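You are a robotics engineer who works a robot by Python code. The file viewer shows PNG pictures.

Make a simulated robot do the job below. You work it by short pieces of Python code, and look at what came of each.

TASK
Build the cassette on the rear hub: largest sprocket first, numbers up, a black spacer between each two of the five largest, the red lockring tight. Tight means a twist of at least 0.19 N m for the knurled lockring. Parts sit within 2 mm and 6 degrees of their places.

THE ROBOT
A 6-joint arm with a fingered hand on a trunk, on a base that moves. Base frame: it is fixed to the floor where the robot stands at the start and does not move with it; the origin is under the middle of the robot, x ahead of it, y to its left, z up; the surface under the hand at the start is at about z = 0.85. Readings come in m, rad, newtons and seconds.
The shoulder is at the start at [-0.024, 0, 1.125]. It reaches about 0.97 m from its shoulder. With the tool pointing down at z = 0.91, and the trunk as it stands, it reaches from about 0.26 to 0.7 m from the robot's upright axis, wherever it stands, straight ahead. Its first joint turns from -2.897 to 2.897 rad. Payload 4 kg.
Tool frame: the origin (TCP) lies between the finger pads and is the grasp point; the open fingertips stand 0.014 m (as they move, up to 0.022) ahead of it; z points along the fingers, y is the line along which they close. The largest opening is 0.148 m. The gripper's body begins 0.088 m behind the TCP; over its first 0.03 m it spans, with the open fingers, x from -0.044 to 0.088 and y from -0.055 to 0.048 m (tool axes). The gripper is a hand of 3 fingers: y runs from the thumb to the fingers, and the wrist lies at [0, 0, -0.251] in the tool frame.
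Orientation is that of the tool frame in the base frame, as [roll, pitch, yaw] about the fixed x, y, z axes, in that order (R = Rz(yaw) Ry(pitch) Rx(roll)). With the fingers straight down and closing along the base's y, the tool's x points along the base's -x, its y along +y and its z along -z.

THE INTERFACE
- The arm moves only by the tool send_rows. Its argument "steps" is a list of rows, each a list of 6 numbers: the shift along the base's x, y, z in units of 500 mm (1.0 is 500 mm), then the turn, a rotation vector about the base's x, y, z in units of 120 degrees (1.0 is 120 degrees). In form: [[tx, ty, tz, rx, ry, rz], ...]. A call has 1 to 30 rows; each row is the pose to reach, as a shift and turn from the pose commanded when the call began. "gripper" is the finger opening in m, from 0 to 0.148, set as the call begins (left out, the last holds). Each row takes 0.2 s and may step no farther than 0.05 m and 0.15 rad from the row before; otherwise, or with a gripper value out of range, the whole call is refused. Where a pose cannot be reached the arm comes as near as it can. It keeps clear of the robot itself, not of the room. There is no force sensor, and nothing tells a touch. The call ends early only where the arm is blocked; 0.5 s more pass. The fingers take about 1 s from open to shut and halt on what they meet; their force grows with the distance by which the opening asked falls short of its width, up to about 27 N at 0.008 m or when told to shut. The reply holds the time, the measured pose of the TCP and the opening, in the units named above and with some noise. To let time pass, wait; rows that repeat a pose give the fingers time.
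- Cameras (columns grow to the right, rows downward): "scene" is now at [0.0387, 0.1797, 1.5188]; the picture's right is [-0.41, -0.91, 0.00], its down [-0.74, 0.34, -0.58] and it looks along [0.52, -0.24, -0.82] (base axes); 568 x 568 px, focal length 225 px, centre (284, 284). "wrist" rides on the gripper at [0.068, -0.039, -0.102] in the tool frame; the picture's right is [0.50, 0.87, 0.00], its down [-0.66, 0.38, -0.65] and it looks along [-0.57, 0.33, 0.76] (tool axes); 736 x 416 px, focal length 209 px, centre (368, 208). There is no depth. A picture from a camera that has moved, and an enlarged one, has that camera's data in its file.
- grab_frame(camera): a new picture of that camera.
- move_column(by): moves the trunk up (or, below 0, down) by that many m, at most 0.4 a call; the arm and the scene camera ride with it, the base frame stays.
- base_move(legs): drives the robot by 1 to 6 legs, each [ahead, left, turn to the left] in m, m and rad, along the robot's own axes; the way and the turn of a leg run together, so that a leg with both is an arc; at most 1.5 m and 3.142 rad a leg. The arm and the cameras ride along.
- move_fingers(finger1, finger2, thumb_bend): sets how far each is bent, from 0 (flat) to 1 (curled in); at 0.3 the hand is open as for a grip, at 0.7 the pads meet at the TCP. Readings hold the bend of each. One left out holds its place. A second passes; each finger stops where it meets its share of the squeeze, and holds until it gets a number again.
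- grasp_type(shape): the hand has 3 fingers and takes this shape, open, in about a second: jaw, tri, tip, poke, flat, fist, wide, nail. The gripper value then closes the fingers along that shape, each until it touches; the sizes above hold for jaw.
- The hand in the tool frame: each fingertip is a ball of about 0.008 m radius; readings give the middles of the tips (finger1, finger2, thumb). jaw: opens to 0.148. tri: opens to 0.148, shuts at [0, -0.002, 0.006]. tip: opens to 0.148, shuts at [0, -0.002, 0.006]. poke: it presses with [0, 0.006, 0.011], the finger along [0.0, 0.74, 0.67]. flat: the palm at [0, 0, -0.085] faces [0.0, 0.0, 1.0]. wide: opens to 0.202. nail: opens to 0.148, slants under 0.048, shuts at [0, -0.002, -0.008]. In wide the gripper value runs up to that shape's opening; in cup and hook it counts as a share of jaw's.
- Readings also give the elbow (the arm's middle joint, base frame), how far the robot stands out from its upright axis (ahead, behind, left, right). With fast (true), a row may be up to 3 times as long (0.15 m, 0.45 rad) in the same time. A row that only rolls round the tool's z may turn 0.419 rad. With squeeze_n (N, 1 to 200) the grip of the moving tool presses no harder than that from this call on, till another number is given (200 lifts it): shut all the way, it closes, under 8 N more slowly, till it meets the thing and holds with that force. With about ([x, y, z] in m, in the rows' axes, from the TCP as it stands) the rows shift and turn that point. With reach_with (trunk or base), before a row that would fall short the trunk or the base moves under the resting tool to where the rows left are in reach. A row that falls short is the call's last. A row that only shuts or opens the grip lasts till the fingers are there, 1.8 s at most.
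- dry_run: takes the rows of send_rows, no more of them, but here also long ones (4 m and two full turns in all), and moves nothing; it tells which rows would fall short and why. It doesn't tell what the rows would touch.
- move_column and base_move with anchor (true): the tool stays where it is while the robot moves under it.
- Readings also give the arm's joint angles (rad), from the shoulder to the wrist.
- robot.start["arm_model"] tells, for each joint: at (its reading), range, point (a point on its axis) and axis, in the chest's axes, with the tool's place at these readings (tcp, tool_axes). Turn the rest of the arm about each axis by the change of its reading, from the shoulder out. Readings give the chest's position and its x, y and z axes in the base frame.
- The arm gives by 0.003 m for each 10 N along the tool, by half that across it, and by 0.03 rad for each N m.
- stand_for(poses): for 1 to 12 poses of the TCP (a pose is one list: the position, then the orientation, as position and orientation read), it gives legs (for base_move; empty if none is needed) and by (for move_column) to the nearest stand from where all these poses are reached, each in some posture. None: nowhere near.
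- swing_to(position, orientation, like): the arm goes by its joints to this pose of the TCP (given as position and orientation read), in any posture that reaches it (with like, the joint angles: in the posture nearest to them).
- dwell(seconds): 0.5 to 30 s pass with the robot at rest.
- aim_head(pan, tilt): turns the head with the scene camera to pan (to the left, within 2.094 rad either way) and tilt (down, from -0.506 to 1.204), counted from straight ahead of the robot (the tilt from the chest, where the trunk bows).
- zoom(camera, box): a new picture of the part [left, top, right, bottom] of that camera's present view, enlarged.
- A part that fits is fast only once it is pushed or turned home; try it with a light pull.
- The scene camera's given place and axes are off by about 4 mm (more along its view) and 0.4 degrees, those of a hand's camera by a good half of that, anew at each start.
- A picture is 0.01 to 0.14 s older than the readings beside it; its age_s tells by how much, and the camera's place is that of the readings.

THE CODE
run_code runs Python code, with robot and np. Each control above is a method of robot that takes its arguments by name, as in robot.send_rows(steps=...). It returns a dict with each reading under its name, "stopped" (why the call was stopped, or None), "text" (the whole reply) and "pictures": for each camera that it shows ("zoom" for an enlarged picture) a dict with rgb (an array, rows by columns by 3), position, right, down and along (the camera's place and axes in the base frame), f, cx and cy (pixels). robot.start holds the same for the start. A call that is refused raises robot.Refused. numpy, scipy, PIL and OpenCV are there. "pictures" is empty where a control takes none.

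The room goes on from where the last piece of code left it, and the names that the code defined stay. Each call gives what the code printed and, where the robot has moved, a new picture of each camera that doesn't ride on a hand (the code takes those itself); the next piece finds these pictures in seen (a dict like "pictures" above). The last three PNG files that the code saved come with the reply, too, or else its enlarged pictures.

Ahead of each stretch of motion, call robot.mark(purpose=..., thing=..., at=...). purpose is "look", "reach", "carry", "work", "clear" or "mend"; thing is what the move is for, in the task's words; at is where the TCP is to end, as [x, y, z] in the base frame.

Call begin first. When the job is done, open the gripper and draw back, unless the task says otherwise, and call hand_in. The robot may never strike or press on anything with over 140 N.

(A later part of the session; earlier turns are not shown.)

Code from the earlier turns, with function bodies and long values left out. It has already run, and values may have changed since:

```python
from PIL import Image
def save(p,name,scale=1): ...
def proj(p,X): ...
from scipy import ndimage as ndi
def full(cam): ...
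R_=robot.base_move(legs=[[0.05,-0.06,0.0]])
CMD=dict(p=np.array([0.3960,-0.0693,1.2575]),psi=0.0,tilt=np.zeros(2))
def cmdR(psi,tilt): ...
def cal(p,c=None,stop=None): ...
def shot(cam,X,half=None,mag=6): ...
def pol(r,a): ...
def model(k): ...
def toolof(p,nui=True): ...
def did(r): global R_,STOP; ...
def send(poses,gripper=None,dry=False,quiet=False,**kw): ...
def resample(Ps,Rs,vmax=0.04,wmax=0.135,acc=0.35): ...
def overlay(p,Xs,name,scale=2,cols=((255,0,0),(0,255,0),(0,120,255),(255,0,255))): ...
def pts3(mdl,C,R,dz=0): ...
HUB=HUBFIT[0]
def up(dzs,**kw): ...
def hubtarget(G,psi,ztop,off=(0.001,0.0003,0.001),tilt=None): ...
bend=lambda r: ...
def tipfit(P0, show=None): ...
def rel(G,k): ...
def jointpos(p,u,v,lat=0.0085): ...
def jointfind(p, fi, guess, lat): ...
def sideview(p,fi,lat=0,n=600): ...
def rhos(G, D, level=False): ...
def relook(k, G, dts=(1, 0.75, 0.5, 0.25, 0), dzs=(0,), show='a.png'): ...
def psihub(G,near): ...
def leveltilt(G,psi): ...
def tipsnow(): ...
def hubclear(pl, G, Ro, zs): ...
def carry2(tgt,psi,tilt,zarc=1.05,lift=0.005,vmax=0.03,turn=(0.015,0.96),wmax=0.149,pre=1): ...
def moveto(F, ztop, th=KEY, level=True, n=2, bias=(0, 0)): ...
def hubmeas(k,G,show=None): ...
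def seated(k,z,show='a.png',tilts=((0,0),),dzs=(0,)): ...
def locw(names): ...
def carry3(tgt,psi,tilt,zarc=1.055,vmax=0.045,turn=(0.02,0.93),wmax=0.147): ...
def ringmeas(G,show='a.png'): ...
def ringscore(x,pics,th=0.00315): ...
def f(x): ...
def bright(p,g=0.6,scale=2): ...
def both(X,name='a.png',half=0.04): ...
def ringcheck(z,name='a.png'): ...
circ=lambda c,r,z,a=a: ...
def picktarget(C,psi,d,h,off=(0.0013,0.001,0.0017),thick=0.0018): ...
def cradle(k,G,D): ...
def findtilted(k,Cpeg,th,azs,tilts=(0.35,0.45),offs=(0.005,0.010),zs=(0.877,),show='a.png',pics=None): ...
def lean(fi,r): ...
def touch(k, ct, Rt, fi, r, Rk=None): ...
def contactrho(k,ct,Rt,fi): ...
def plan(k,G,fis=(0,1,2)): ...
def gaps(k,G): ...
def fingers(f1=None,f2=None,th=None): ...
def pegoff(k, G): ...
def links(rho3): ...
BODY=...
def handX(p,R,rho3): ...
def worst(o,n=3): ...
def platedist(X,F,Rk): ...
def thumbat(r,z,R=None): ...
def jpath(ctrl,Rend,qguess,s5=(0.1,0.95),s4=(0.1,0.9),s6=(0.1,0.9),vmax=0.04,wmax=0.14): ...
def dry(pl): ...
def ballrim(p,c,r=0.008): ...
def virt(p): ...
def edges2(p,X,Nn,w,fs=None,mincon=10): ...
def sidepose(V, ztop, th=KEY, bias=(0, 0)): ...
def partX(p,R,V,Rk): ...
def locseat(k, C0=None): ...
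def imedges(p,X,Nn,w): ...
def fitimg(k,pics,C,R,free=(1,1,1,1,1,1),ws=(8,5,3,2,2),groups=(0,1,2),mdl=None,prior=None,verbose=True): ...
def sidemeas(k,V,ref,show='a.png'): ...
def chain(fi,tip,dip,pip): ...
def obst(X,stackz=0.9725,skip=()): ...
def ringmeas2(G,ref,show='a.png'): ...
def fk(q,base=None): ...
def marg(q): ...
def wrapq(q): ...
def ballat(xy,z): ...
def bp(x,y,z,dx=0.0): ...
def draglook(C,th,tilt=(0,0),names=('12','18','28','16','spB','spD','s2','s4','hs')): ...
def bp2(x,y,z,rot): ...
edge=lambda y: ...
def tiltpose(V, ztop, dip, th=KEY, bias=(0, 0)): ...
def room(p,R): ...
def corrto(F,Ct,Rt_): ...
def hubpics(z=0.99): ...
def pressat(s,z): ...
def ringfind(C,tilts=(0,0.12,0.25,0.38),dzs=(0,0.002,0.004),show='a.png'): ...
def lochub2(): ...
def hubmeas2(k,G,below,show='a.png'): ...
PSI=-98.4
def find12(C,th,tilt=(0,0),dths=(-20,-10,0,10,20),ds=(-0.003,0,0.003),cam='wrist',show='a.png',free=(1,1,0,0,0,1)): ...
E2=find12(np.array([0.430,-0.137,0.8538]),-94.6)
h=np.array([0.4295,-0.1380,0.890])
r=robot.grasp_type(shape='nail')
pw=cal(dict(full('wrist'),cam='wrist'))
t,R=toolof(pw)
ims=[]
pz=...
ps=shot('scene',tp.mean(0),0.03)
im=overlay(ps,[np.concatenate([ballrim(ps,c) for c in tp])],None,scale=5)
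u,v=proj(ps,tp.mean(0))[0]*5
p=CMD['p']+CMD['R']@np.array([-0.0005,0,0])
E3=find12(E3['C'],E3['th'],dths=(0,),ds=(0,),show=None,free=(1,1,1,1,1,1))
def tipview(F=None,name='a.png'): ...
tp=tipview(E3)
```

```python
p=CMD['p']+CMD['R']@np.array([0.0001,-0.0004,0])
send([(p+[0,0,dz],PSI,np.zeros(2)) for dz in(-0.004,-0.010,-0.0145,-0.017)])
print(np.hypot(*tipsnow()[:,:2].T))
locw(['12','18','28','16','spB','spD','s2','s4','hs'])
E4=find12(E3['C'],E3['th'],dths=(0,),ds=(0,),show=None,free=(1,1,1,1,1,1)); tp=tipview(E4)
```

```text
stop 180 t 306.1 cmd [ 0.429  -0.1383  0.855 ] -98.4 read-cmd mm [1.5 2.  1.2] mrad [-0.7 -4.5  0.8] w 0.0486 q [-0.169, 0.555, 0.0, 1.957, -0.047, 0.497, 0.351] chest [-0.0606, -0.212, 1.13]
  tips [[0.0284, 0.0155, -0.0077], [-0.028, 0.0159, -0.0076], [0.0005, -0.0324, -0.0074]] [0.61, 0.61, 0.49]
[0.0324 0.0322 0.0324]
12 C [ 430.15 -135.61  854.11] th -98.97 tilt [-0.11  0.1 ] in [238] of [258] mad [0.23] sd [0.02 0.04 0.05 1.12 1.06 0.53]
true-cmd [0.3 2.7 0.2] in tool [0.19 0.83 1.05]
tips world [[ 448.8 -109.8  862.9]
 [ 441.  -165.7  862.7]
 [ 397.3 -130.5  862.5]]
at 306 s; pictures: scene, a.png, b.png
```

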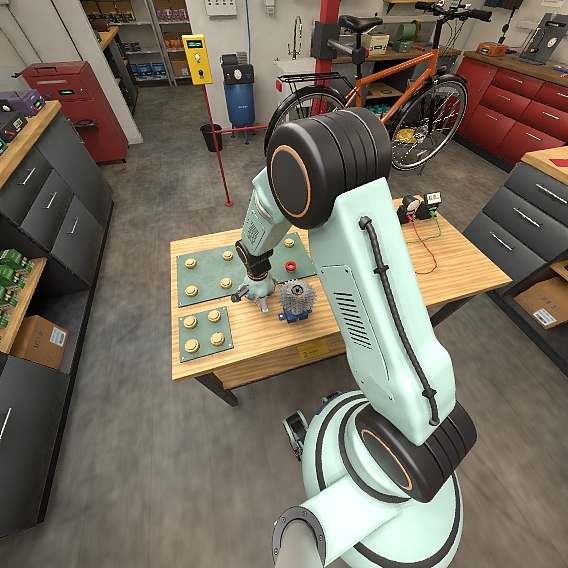

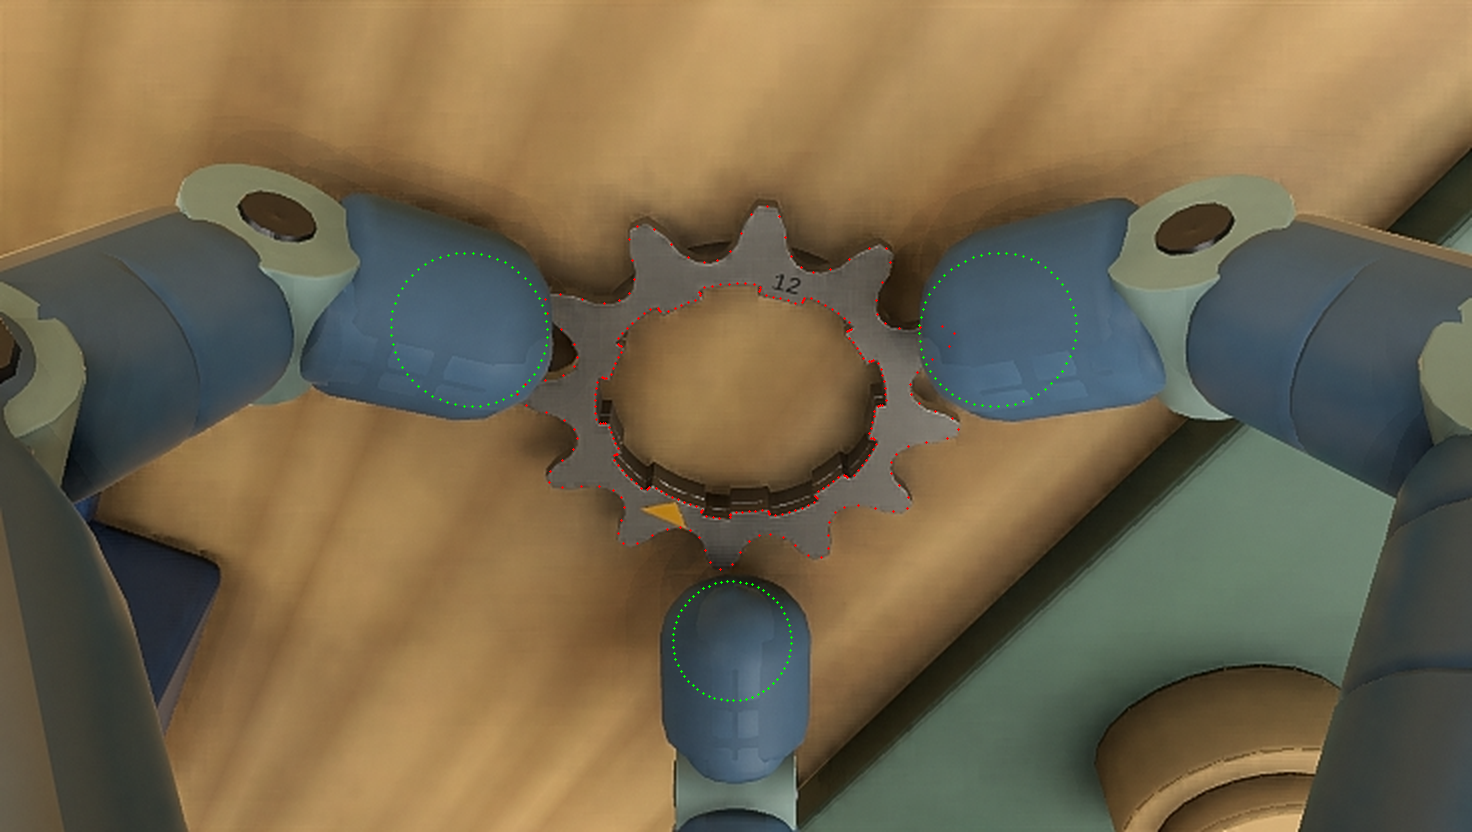

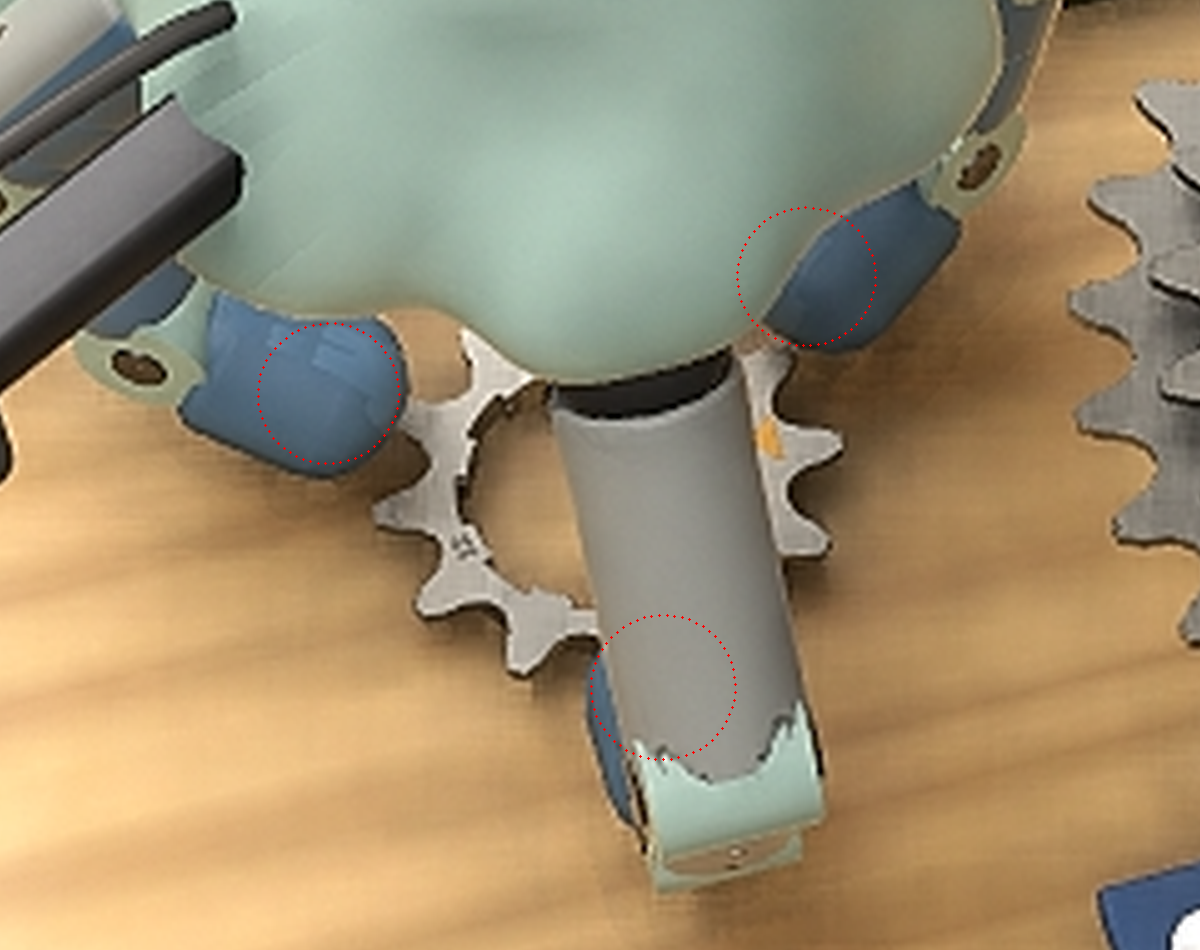

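```python
up([-0.002,-0.004,-0.0052])
print(np.hypot(*tipsnow()[:,:2].T))
E5=find12(E4['C'],E4['th'],dths=(0,),ds=(0,),show=None,free=(1,1,1,1,1,1)); tp=tipview(E5)
```

```text
stop 181 t 306.9 cmd [ 0.429  -0.1383  0.8498] -98.4 read-cmd mm [1.1 1.2 3. ] mrad [ 0.3 -4.7  0.8] w 0.0486 q [-0.169, 0.564, 0.0, 1.955, -0.047, 0.489, 0.351] chest [-0.0607, -0.212, 1.13]
  tips [[0.0284, 0.0155, -0.0077], [-0.028, 0.0159, -0.0076], [0.0005, -0.0324, -0.0074]] [0.61, 0.61, 0.49]
[0.0324 0.0322 0.0324]
12 C [ 429.77 -136.18  854.  ] th -99.0 tilt [-0.2 -0. ] in [235] of [256] mad [0.28] sd [0.02 0.04 0.05 1.15 1.1  0.55]
true-cmd [-0.1  2.1  1.1] in tool [ 0.16  0.85 -3.11]
tips world [[ 448.4 -110.4  858.6]
 [ 440.6 -166.2  858.5]
 [ 396.9 -131.   858.2]]
at 307 s; pictures: scene, a.png, b.png
```

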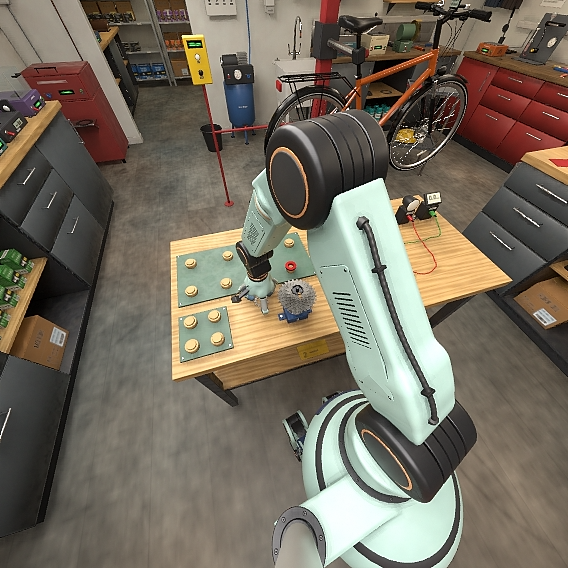

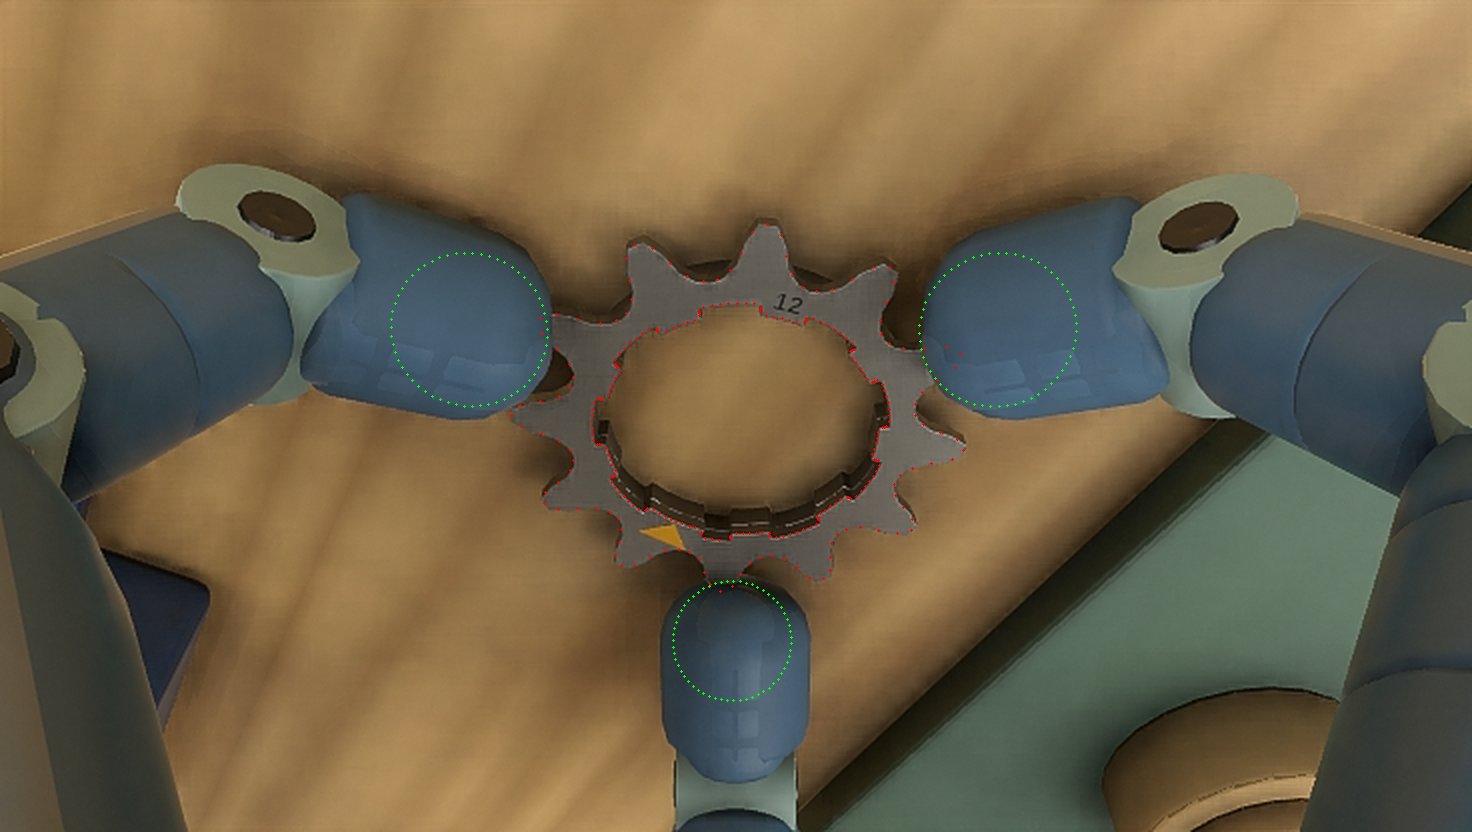

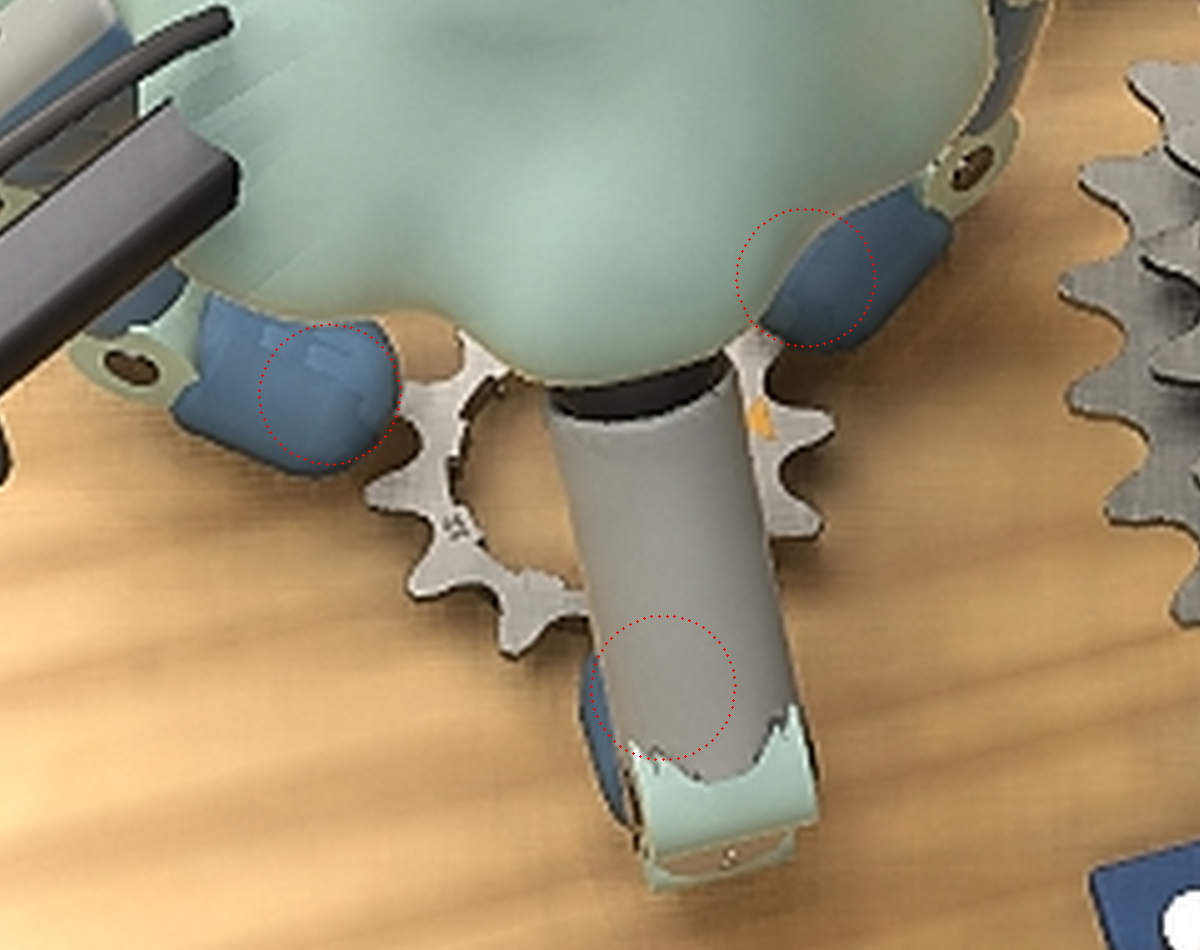

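```python
up([-0.0005]*3,gripper=0.034,squeeze_n=5)
print(np.hypot(*tipsnow()[:,:2].T))
E6=find12(E5['C'],E5['th'],dths=(0,),ds=(0,),show=None,free=(1,1,1,1,1,1)); tp=tipview(E6)
```

```text
stop 182 t 307.9 cmd [ 0.429  -0.1383  0.8493] -98.4 read-cmd mm [1.3 1.3 3.8] mrad [-0.4 -2.6  0.8] w 0.0485 q [-0.169, 0.564, 0.0, 1.955, -0.049, 0.489, 0.353] chest [-0.0608, -0.212, 1.13]
  tips [[0.0271, 0.015, -0.0095], [-0.0259, 0.0149, -0.0095], [0.0001, -0.031, -0.0084]] [0.62, 0.62, 0.5]
[0.031  0.0299 0.031 ]
12 C [ 429.94 -136.19  854.07] th -98.91 tilt [-0.17  0.06] in [240] of [253] mad [0.24] sd [0.02 0.04 0.05 1.12 1.05 0.55]
true-cmd [0.  2.3 1.9] in tool [-0.01  0.87 -2.82]
tips world [[ 447.8 -111.4  860.8]
 [ 440.  -163.8  860.8]
 [ 398.4 -131.4  859.6]]
at 308 s; pictures: scene, a.png, b.png
```

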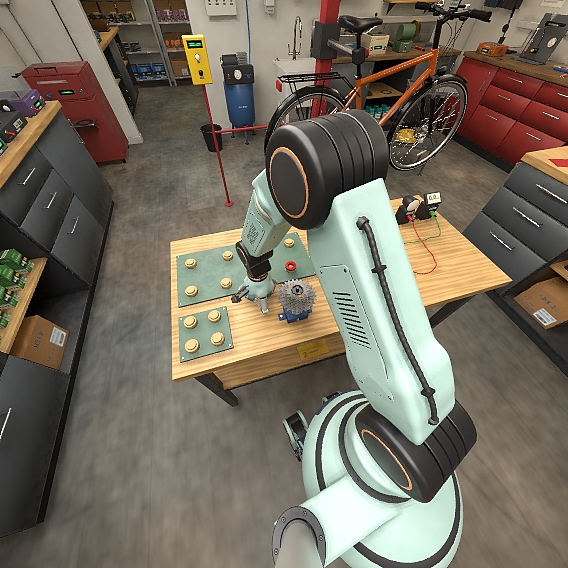

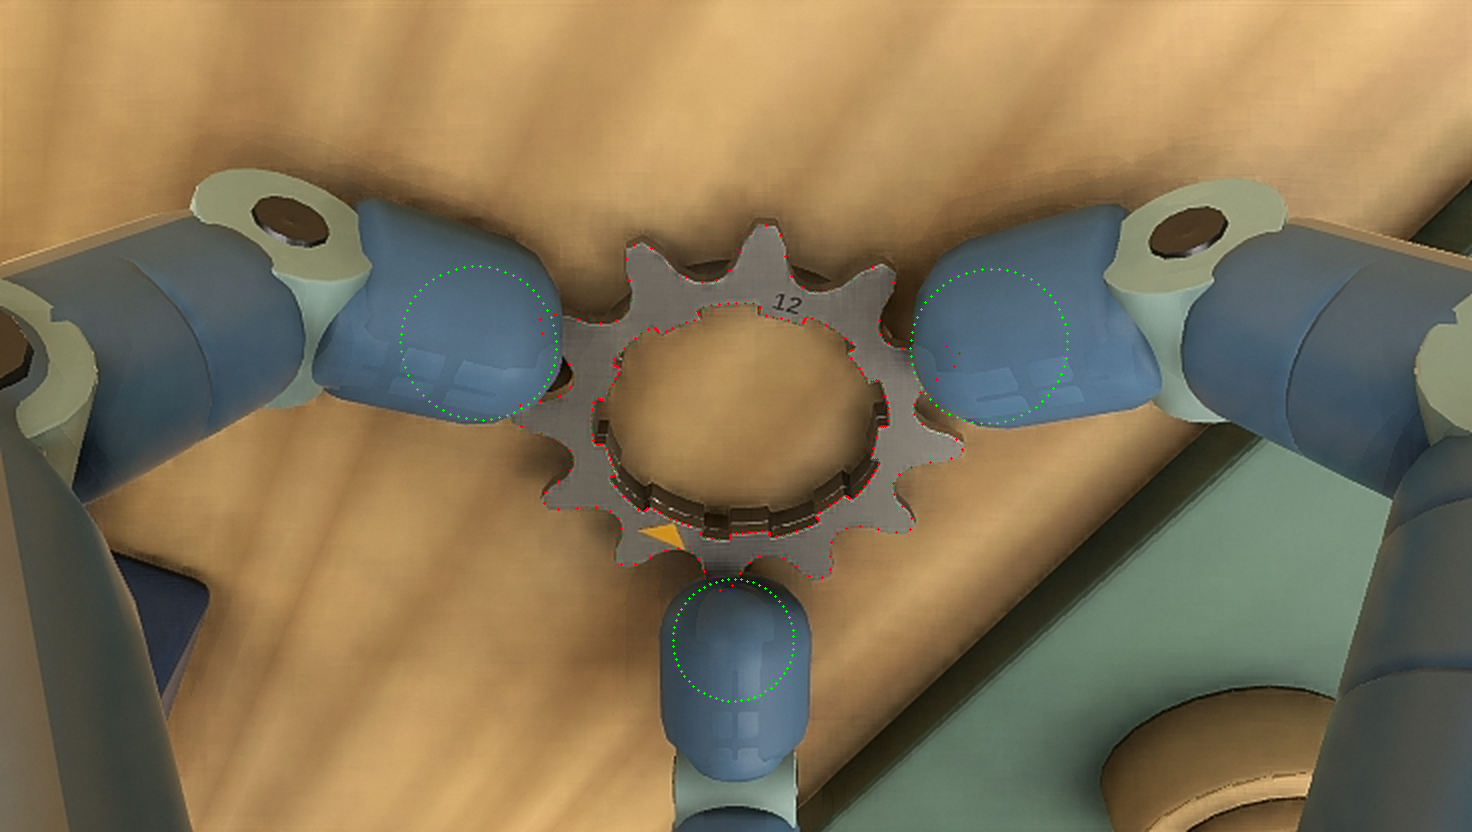

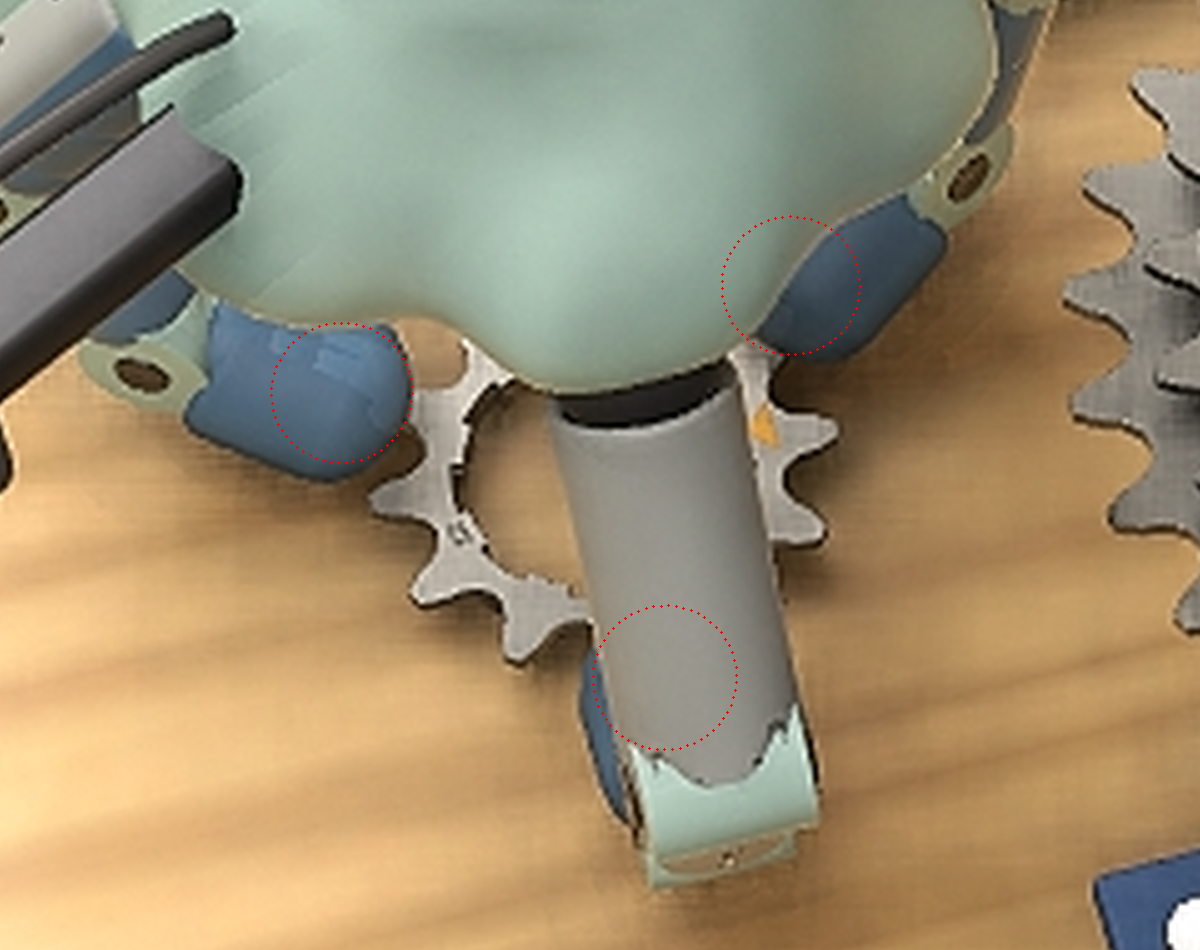

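```python
robot.mark(purpose='carry',thing='12-tooth sprocket',at=[float(x) for x in CMD['p']+[0,0,0.007]])
up([0.002,0.0045,0.007])
print(np.hypot(*tipsnow()[:,:2].T))
E7=find12(E6['C'],E6['th'],dths=(0,),ds=(-0.003,0,0.003),show=None,free=(1,1,1,1,1,1)); tp=tipview(E7)
```

```text
stop 183 t 308.8 cmd [ 0.429  -0.1383  0.8563] -98.4 read-cmd mm [0.5 1.5 2.7] mrad [-0.1 -0.6 -0.2] w 0.044 q [-0.171, 0.55, 0.0, 1.958, -0.047, 0.501, 0.353] chest [-0.0606, -0.212, 1.13]
  tips [[0.0271, 0.015, -0.0095], [-0.0259, 0.0149, -0.0095], [0.0, -0.0295, -0.0082]] [0.62, 0.62, 0.51]
[0.031  0.0299 0.0295]
12 C [ 429.65 -135.56  859.49] th -98.99 tilt [-0.07 -0.8 ] in [222] of [251] mad [0.26] sd [0.02 0.04 0.05 1.11 1.1  0.55]
true-cmd [-0.1  3.   1. ] in tool [-0.08  0.71 -2.15]
tips world [[ 447.7 -110.8  866.9]
 [ 439.9 -163.2  866.8]
 [ 399.8 -131.1  865.5]]
at 309 s; pictures: scene, a.png, b.png
```

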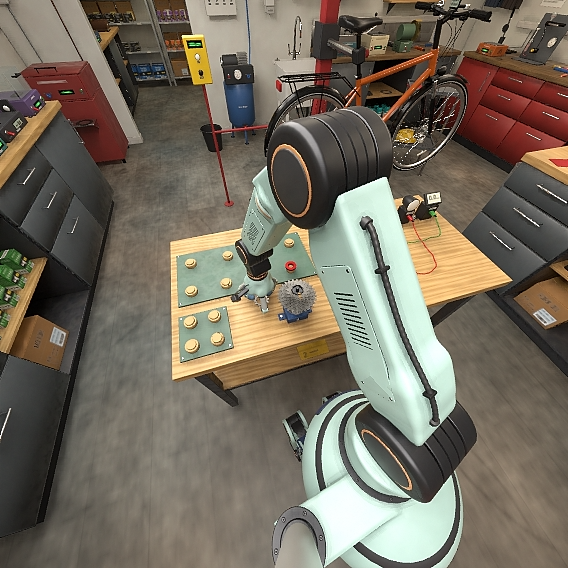

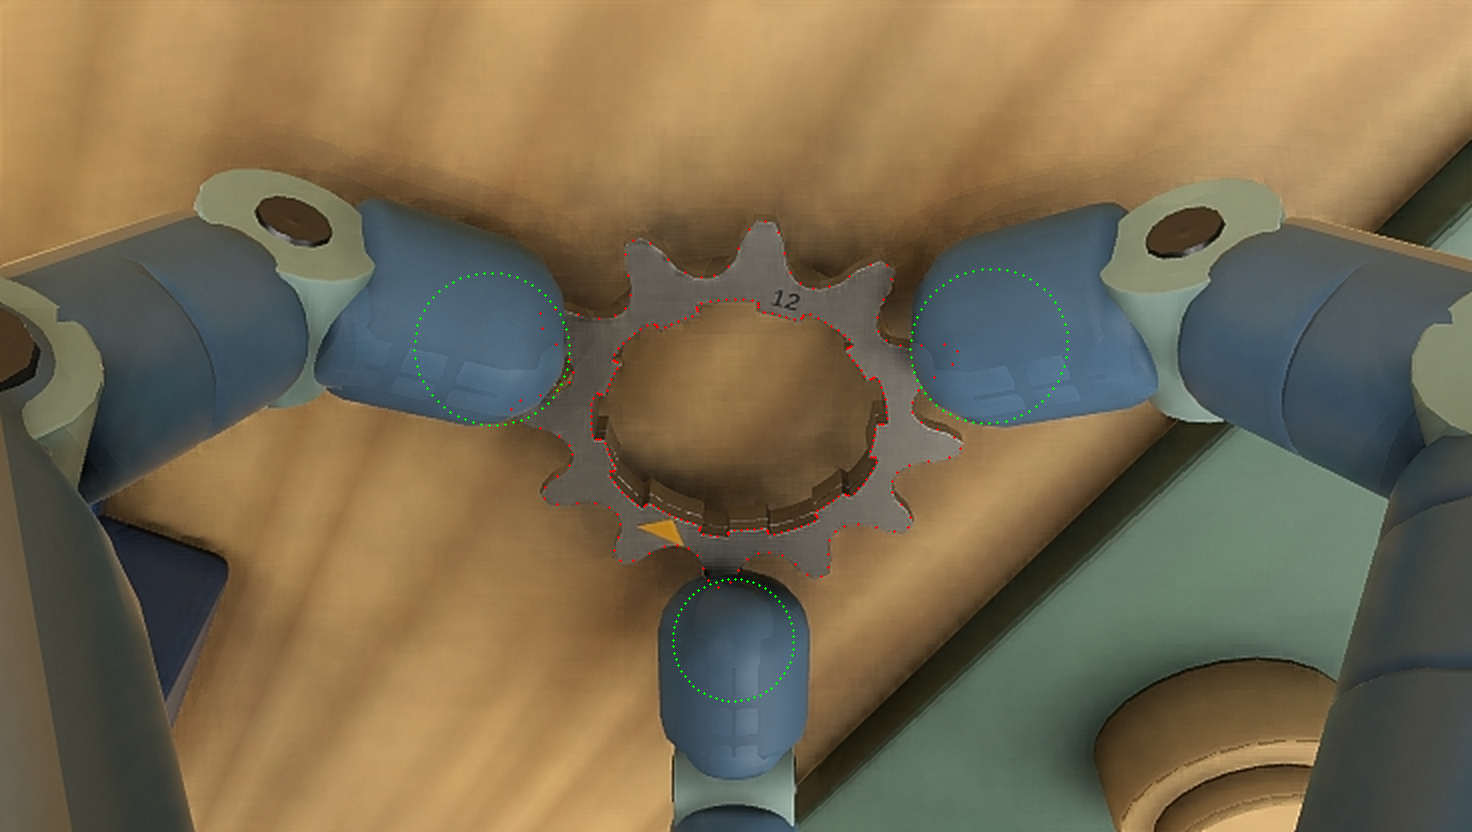

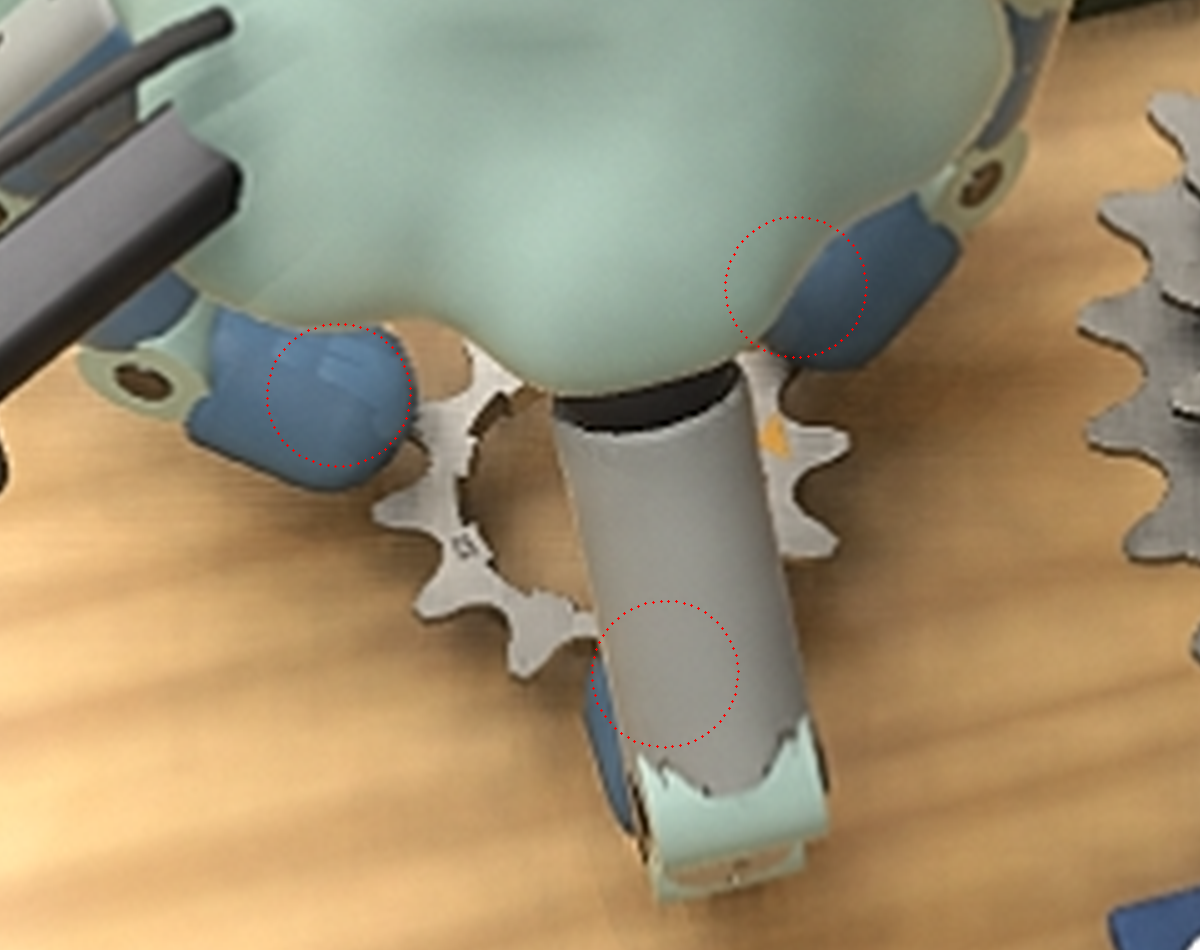

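```python
r=robot.dwell(seconds=1.5); did(r); print(r['t'],r['fingertips'],r['width'])
def held12(G,show=None,verbose=True):
    P=cal(dict(full('wrist'),cam='wrist')); t,R=toolof(P); C=t+R@G['ct']; pw=shot('wrist',C,0.032)
    F=fitimg('12',[pw],C,R@G['Rt'],groups=(0,1),ws=(10,6,4,3,2),verbose=verbose); F['ct']=(F['C']-t)@R; F['Rt']=R.T@F['R']; F['pw']=pw
    print('  in tool',np.round(F['ct']*1000,2),'tilt',np.round(np.degrees(F['Rt'][:2,2]),2),'key',round(np.degrees(np.arctan2(F['Rt'][1,0],F['Rt'][0,0])),2))
    if show: overlay(pw,[pts3(model('12'),F['C'],F['R'])],show)
    return F
print(np.round(E7['ct']*1000,2),np.round(np.degrees(E7['Rt'][:2,2]),2))
E8=held12(E7,show='a.png')
```

```text
310.3 [[0.0271, 0.015, -0.0095], [-0.0259, 0.0149, -0.0095], [0.0, -0.0295, -0.0082]] 0.044
[-0.08  0.71 -2.15] [ 0.08 -0.68]
12 C [ 429.64 -135.5   859.32] th -99.0 tilt [-0.09 -0.75] in [205] of [251] mad [0.29] sd [0.01 0.03 0.05 0.99 0.93 0.45]
  in tool [-0.02  0.65 -2.3 ] tilt [ 0.1  -0.66] key -179.38
at 310 s; pictures: scene, a.png
```

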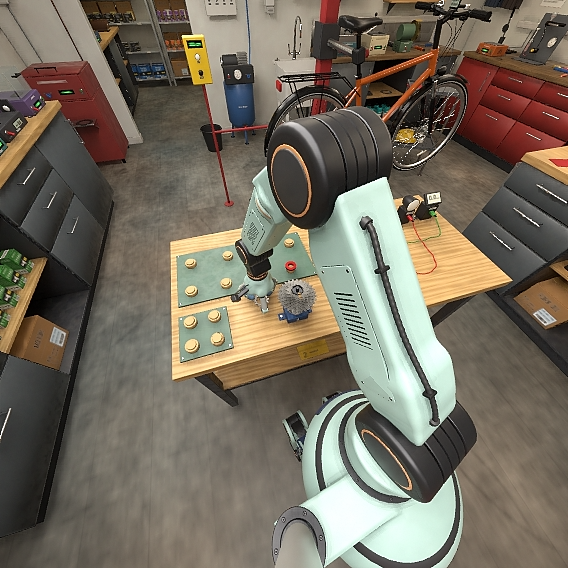

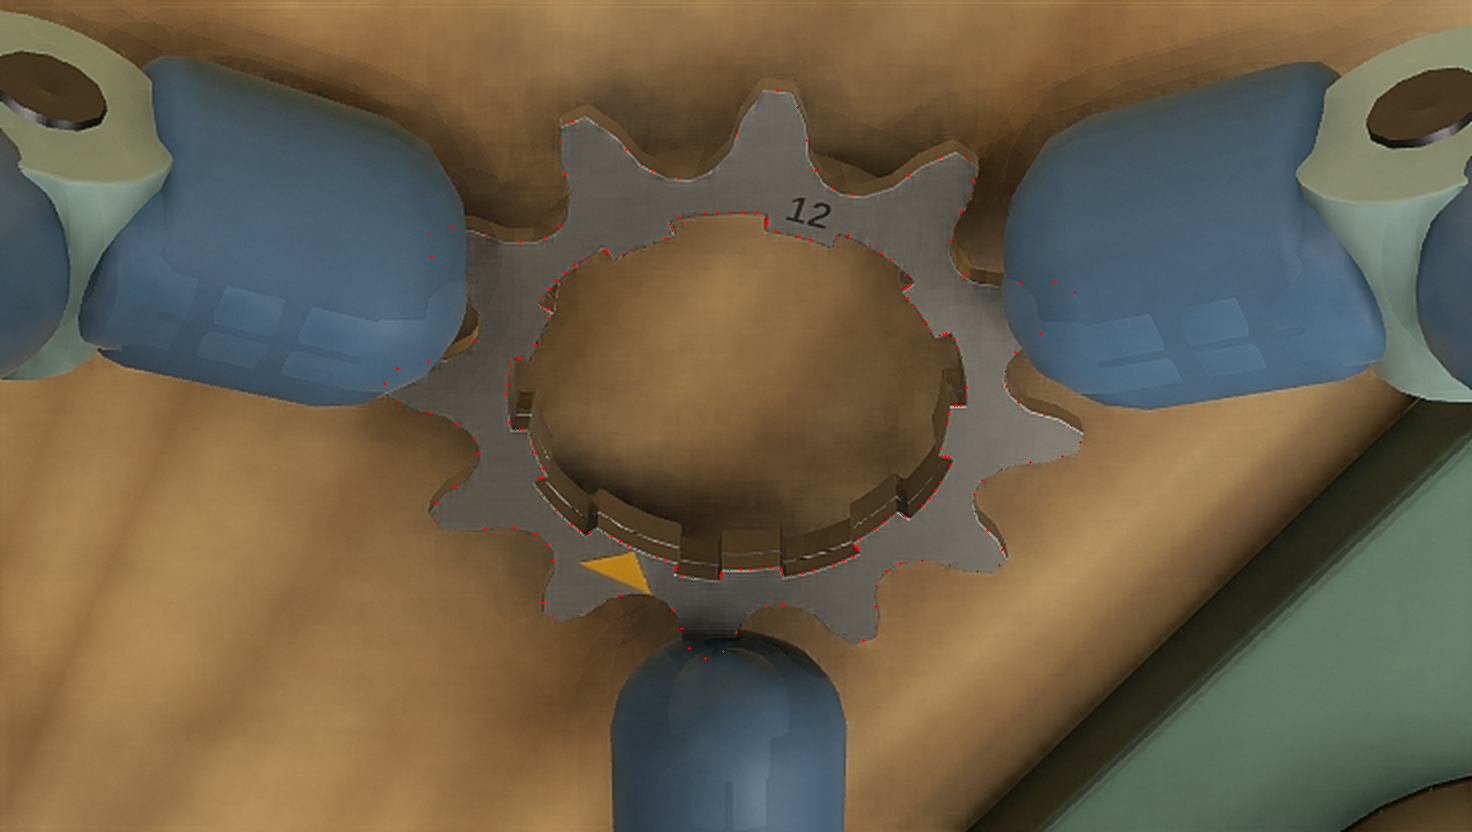

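```python
def nailX(p,R):
    P=[]
    for a in (30,150,270):
        er=np.r_[pol(1,a),0]; Q=[0.031*er+[0,0,-0.007],0.054*er+[0,0,-0.019],0.074*er+[0,0,-0.05],0.045*er+[0,0,-0.09]]
        for A,B in zip(Q[:-1],Q[1:]): P+=[np.r_[A+(B-A)*u,0.012] for u in np.linspace(0,1,6)]
    H=np.r_[np.array(P),BODY]; return np.c_[p+H[:,:3]@R.T,H[:,3]]
ph=psihub(E8,-190); print(ph)
tgt=hubtarget(E8,ph,1.0022,off=(0.0005,0.0018,0.0004),tilt=(0,0)); c0=CMD['p'].copy(); print(tgt)
from scipy.interpolate import BSpline
P=np.array([c0,c0+[0.002,0.002,0.04],c0+[0.006,0.006,0.11],np.r_[c0[:2]-[0.005,0.005],1.03],np.r_[tgt[:2]+[0.012,0.012],1.036],tgt+[0,0,0.022],tgt+[0,0,0.004]])
U=np.linspace(0,1,401); Ps=BSpline(np.r_[np.zeros(3),np.linspace(0,1,len(P)-2),np.ones(3)],P,3)(U)
s=np.r_[0,np.cumsum(np.linalg.norm(np.diff(Ps,axis=0),axis=1))]; sn=s/s[-1]
A=PSI+(ph-PSI)*np.interp(sn,[0,0.03,0.42,0.88,1],[0,0,0.3,1,1]); A=ndi.gaussian_filter1d(A,6,mode='nearest'); A[0],A[-1]=PSI,ph
pl=resample(Ps,np.array([cmdR(a,(0,0)) for a in A]),vmax=0.02,wmax=0.12,acc=0.25)
def psiof(R,near): a=np.degrees(np.arctan2(R[1,1],R[0,1]))-90; return a+360*np.round((near-a)/360)
pl=[(p,psiof(R,-140),np.zeros(2)) for p,R in pl]+[(tgt,ph,np.zeros(2))]
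for p,a,t in pl: print(np.round(p,4),round(a,1),obst(nailX(p,cmdR(a,t)))['hub'],end=' | ')
print(hubclear(pl,E8,0.027,0)[1]); print(dry(pl))
```

```text
-187.07912199112758
[ 0.339  -0.2218  0.9995]
[ 0.4293 -0.138   0.8622] -98.8 10.7 | [ 0.4299 -0.1375  0.8731] -100.4 12.0 | [ 0.4307 -0.1367  0.8889] -104.0 21.3 | [ 0.4316 -0.1358  0.9087] -108.6 35.9 | [ 0.4322 -0.1352  0.9285] -113.2 31.5 | [ 0.4324 -0.135   0.9483] -117.8 29.2 | [ 0.4318 -0.1355  0.9681] -122.5 31.8 | [ 0.43   -0.1374  0.9863] -128.5 38.6 | [ 0.4266 -0.1406  1.0003] -135.3 44.3 | [ 0.4207 -0.1461  1.0126] -142.1 43.5 | [ 0.4122 -0.154   1.0215] -148.9 42.7 | [ 0.4022 -0.1632  1.0271] -155.7 39.8 | [ 0.3915 -0.1729  1.0304] -162.5 35.6 | [ 0.3807 -0.1829  1.0321] -169.3 30.1 | [ 0.3698 -0.1929  1.0323] -176.2 25.9 | [ 0.3589 -0.2029  1.0311] -183.0 24.3 | [ 0.347  -0.2141  1.0263] -187.1 23.5 | [ 0.3405 -0.2204  1.0161] -187.1 20.5 | [ 0.3392 -0.2217  1.0075] -187.1 12.7 | [ 0.339  -0.2218  1.0035] -187.1 9.3 | [ 0.339  -0.2218  0.9995] -187.1 6.2 | [  78.   79.   80.   82.   82.   83.   82.   79.   74.   67.   57.   47.   37.   30.   28.   26.   22. 1000. 1000. 1000. 1000.]
every row is in reach
at 310 s; pictures: scene
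```

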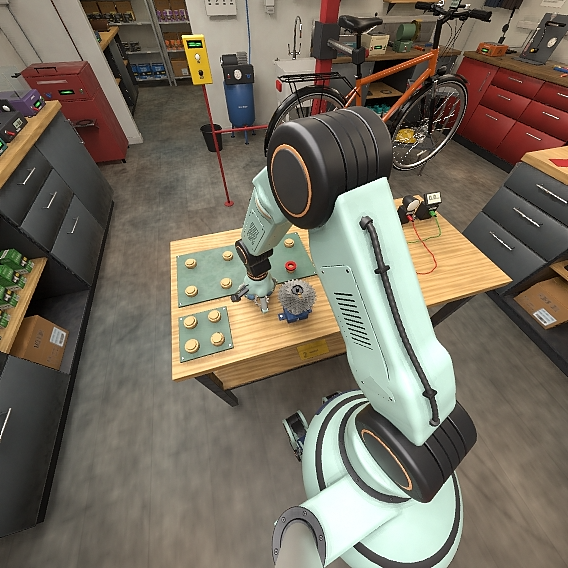

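```python
robot.mark(purpose='carry',thing='12-tooth sprocket onto the hub',at=[float(x) for x in tgt-[0,0,0.007]])
send(pl[:2],quiet=True)
E9=held12(E8)
ok=np.linalg.norm(E9['ct']-E8['ct'])<0.0004 and np.degrees(np.linalg.norm(E9['Rt'][:2,2]-E8['Rt'][:2,2]))<0.6; print('steady',ok)
if ok:
    sv=dict(CMD); i0=np.argmin(np.linalg.norm(Ps-CMD['p'],axis=1))
    p2=resample(Ps[i0:],np.array([cmdR(a,(0,0)) for a in A[i0:]]),vmax=0.02,wmax=0.12,acc=0.25)
    p2=[(p,psiof(R,-140),np.zeros(2)) for p,R in p2]+[(tgt,ph,np.zeros(2))]
    send(p2); lochub2(); E10=held12(E9,show='a.png'); print('off',np.round((E10['C'][:2]-HUB)*1000,2))
    ps=shot('scene',E10['C'],0.04); Fs=fitimg('12',[ps],E10['C'],E10['R'],free=(1,1,0,0,0,1),groups=(0,1),ws=(4,3,2)); print('scene off',np.round((Fs['C'][:2]-HUB)*1000,2)); save(ps,'b.png',1.5)
```

```text
12 C [ 428.96 -136.66  875.78] th -101.03 tilt [-0.19 -0.81] in [209] of [251] mad [0.41] sd [0.01 0.03 0.05 1.06 0.96 0.49]
  in tool [-0.08  0.7  -2.25] tilt [ 0.12 -0.64] key -179.36
steady True
stop 186 t 315.6 cmd [ 0.339  -0.2218  0.9995] -187.08 read-cmd mm [0.9 1.4 1.6] mrad [-10.9  -1.7   0.5] w 0.0438 q [0.009, 0.066, 0.0, 2.218, -0.014, 0.721, 1.691] chest [-0.0606, -0.212, 1.13]
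  tips [[0.0271, 0.015, -0.0095], [-0.0266, 0.0146, -0.0087], [0.0, -0.0295, -0.0082]] [0.62, 0.62, 0.51]
m4 s4 nui [ 0.16 -1.38  0.87  2.12 -0.94 -2.26] res [-0.5 -0.3  0.2 -0.2  0.3 -0. ]
axle 4.5 96 rim 66 0.15
nui [-0.6  -1.21  0.87  2.61  0.52 -1.1 ] res [-0.5 -0.5  0.4 -0.3 -1.5 -1.9  0.7  1. ]
12 C [ 339.45 -220.83 1001.38] th 172.59 tilt [0.01 0.17] in [225] of [245] mad [0.28] sd [0.03 0.01 0.04 0.93 0.96 0.47]
  in tool [-0.11  0.72 -1.87] tilt [0.53 0.39] key -179.61
off [ 0.   -0.18]
12 C [ 339.84 -220.63 1001.38] th 172.62 tilt [0.01 0.17] in [222] of [240] mad [0.16] sd [0.02 0.02 0.   0.   0.   1.07]
scene off [0.39 0.02]
at 316 s; pictures: scene, a.png, b.png
```

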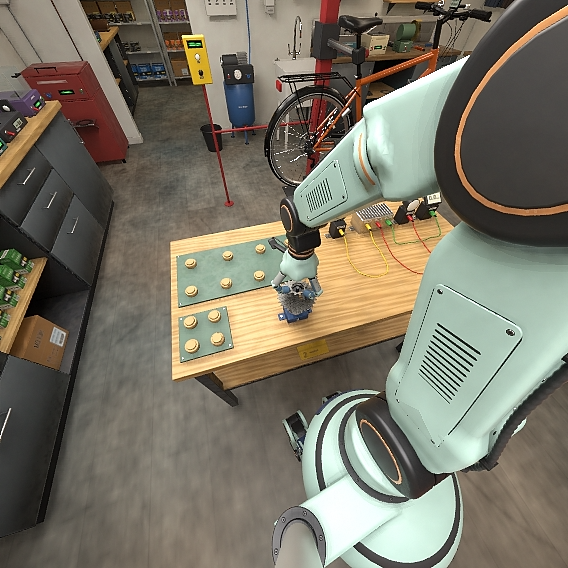

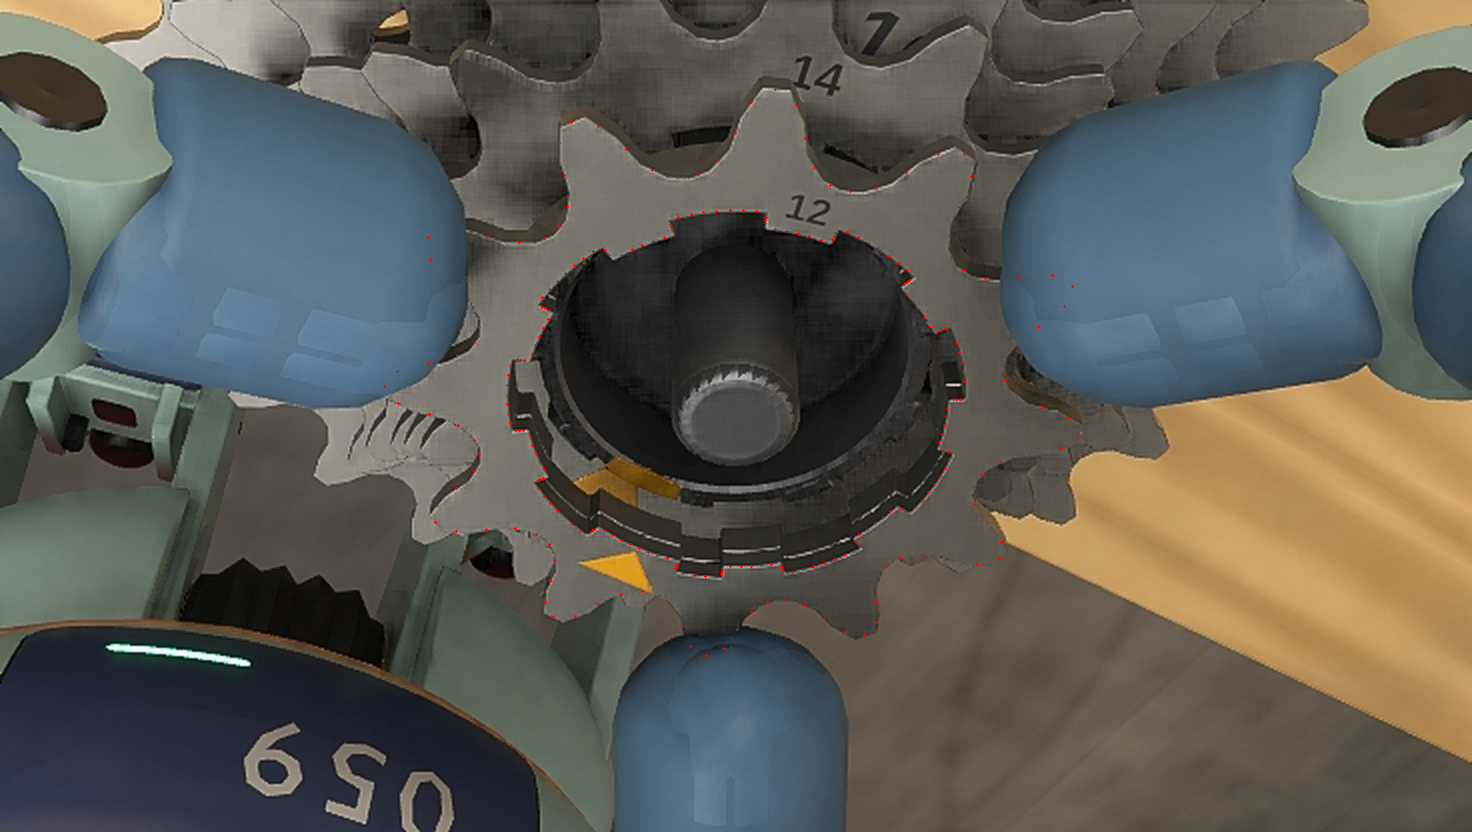

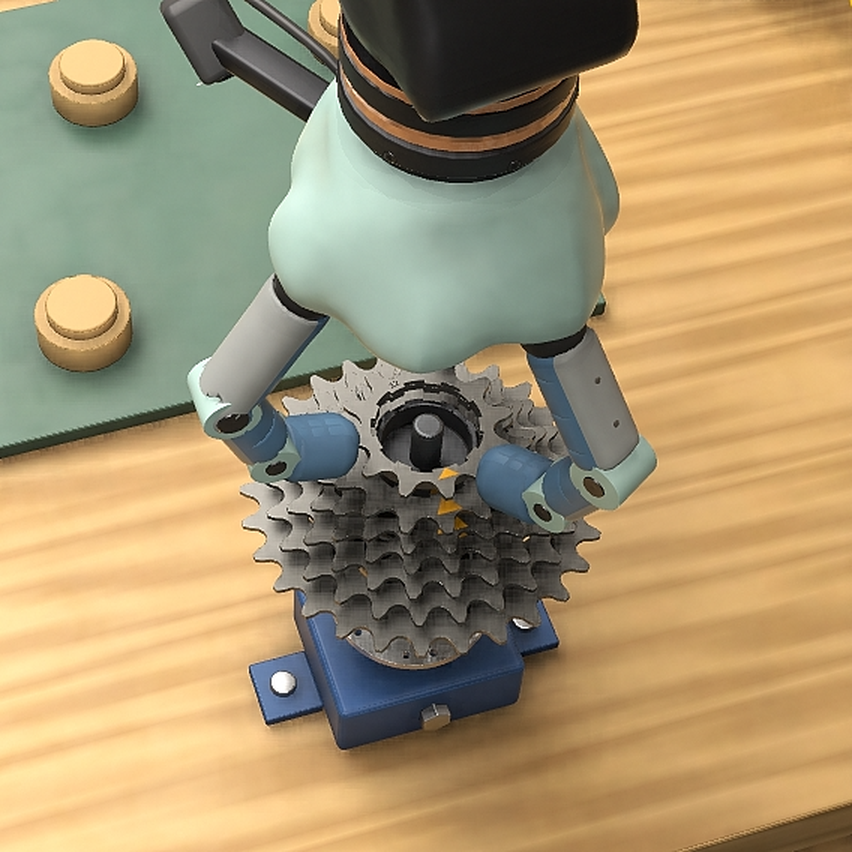

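```python
ph=CMD['psi']-0.25; p=CMD['p']+np.array([-0.00015,0.0,0])
send([(p+[0,0,dz],ph,np.zeros(2)) for dz in(-0.001,-0.0025,-0.004,-0.0055,-0.007)])
lochub2(); E11=held12(E10,show='a.png'); print('off',np.round((E11['C'][:2]-HUB)*1000,2))
```

```text
stop 187 t 316.9 cmd [ 0.3389 -0.2218  0.9925] -187.33 read-cmd mm [0.5 0.9 1.6] mrad [-13.1  -3.3  -4.1] w 0.0438 q [0.009, 0.08, 0.0, 2.227, -0.014, 0.698, 1.7] chest [-0.0606, -0.212, 1.13]
  tips [[0.0271, 0.015, -0.0095], [-0.0266, 0.0146, -0.0087], [0.0, -0.0295, -0.0082]] [0.62, 0.62, 0.51]
m4 s4 nui [ 0.47 -0.09 -0.24 -0.18 -0.75 -1.04] res [ 0.1  0.2 -0.2  0.1  0.2 -0.3]
axle 4.52 91 rim 62 0.11
nui [ 0.6  -0.22 -0.29 -0.66 -1.01 -1.26] res [ 0.1  0.3 -0.3  0.3 -0.7  0.4  0.7 -0.7]
12 C [ 339.61 -220.57  994.19] th 172.08 tilt [-0.03  0.07] in [240] of [249] mad [0.27] sd [0.03 0.01 0.04 0.87 0.95 0.46]
  in tool [-0.1   0.67 -1.89] tilt [0.35 0.45] key -179.6
off [0.16 0.07]
at 317 s; pictures: scene, a.png
```

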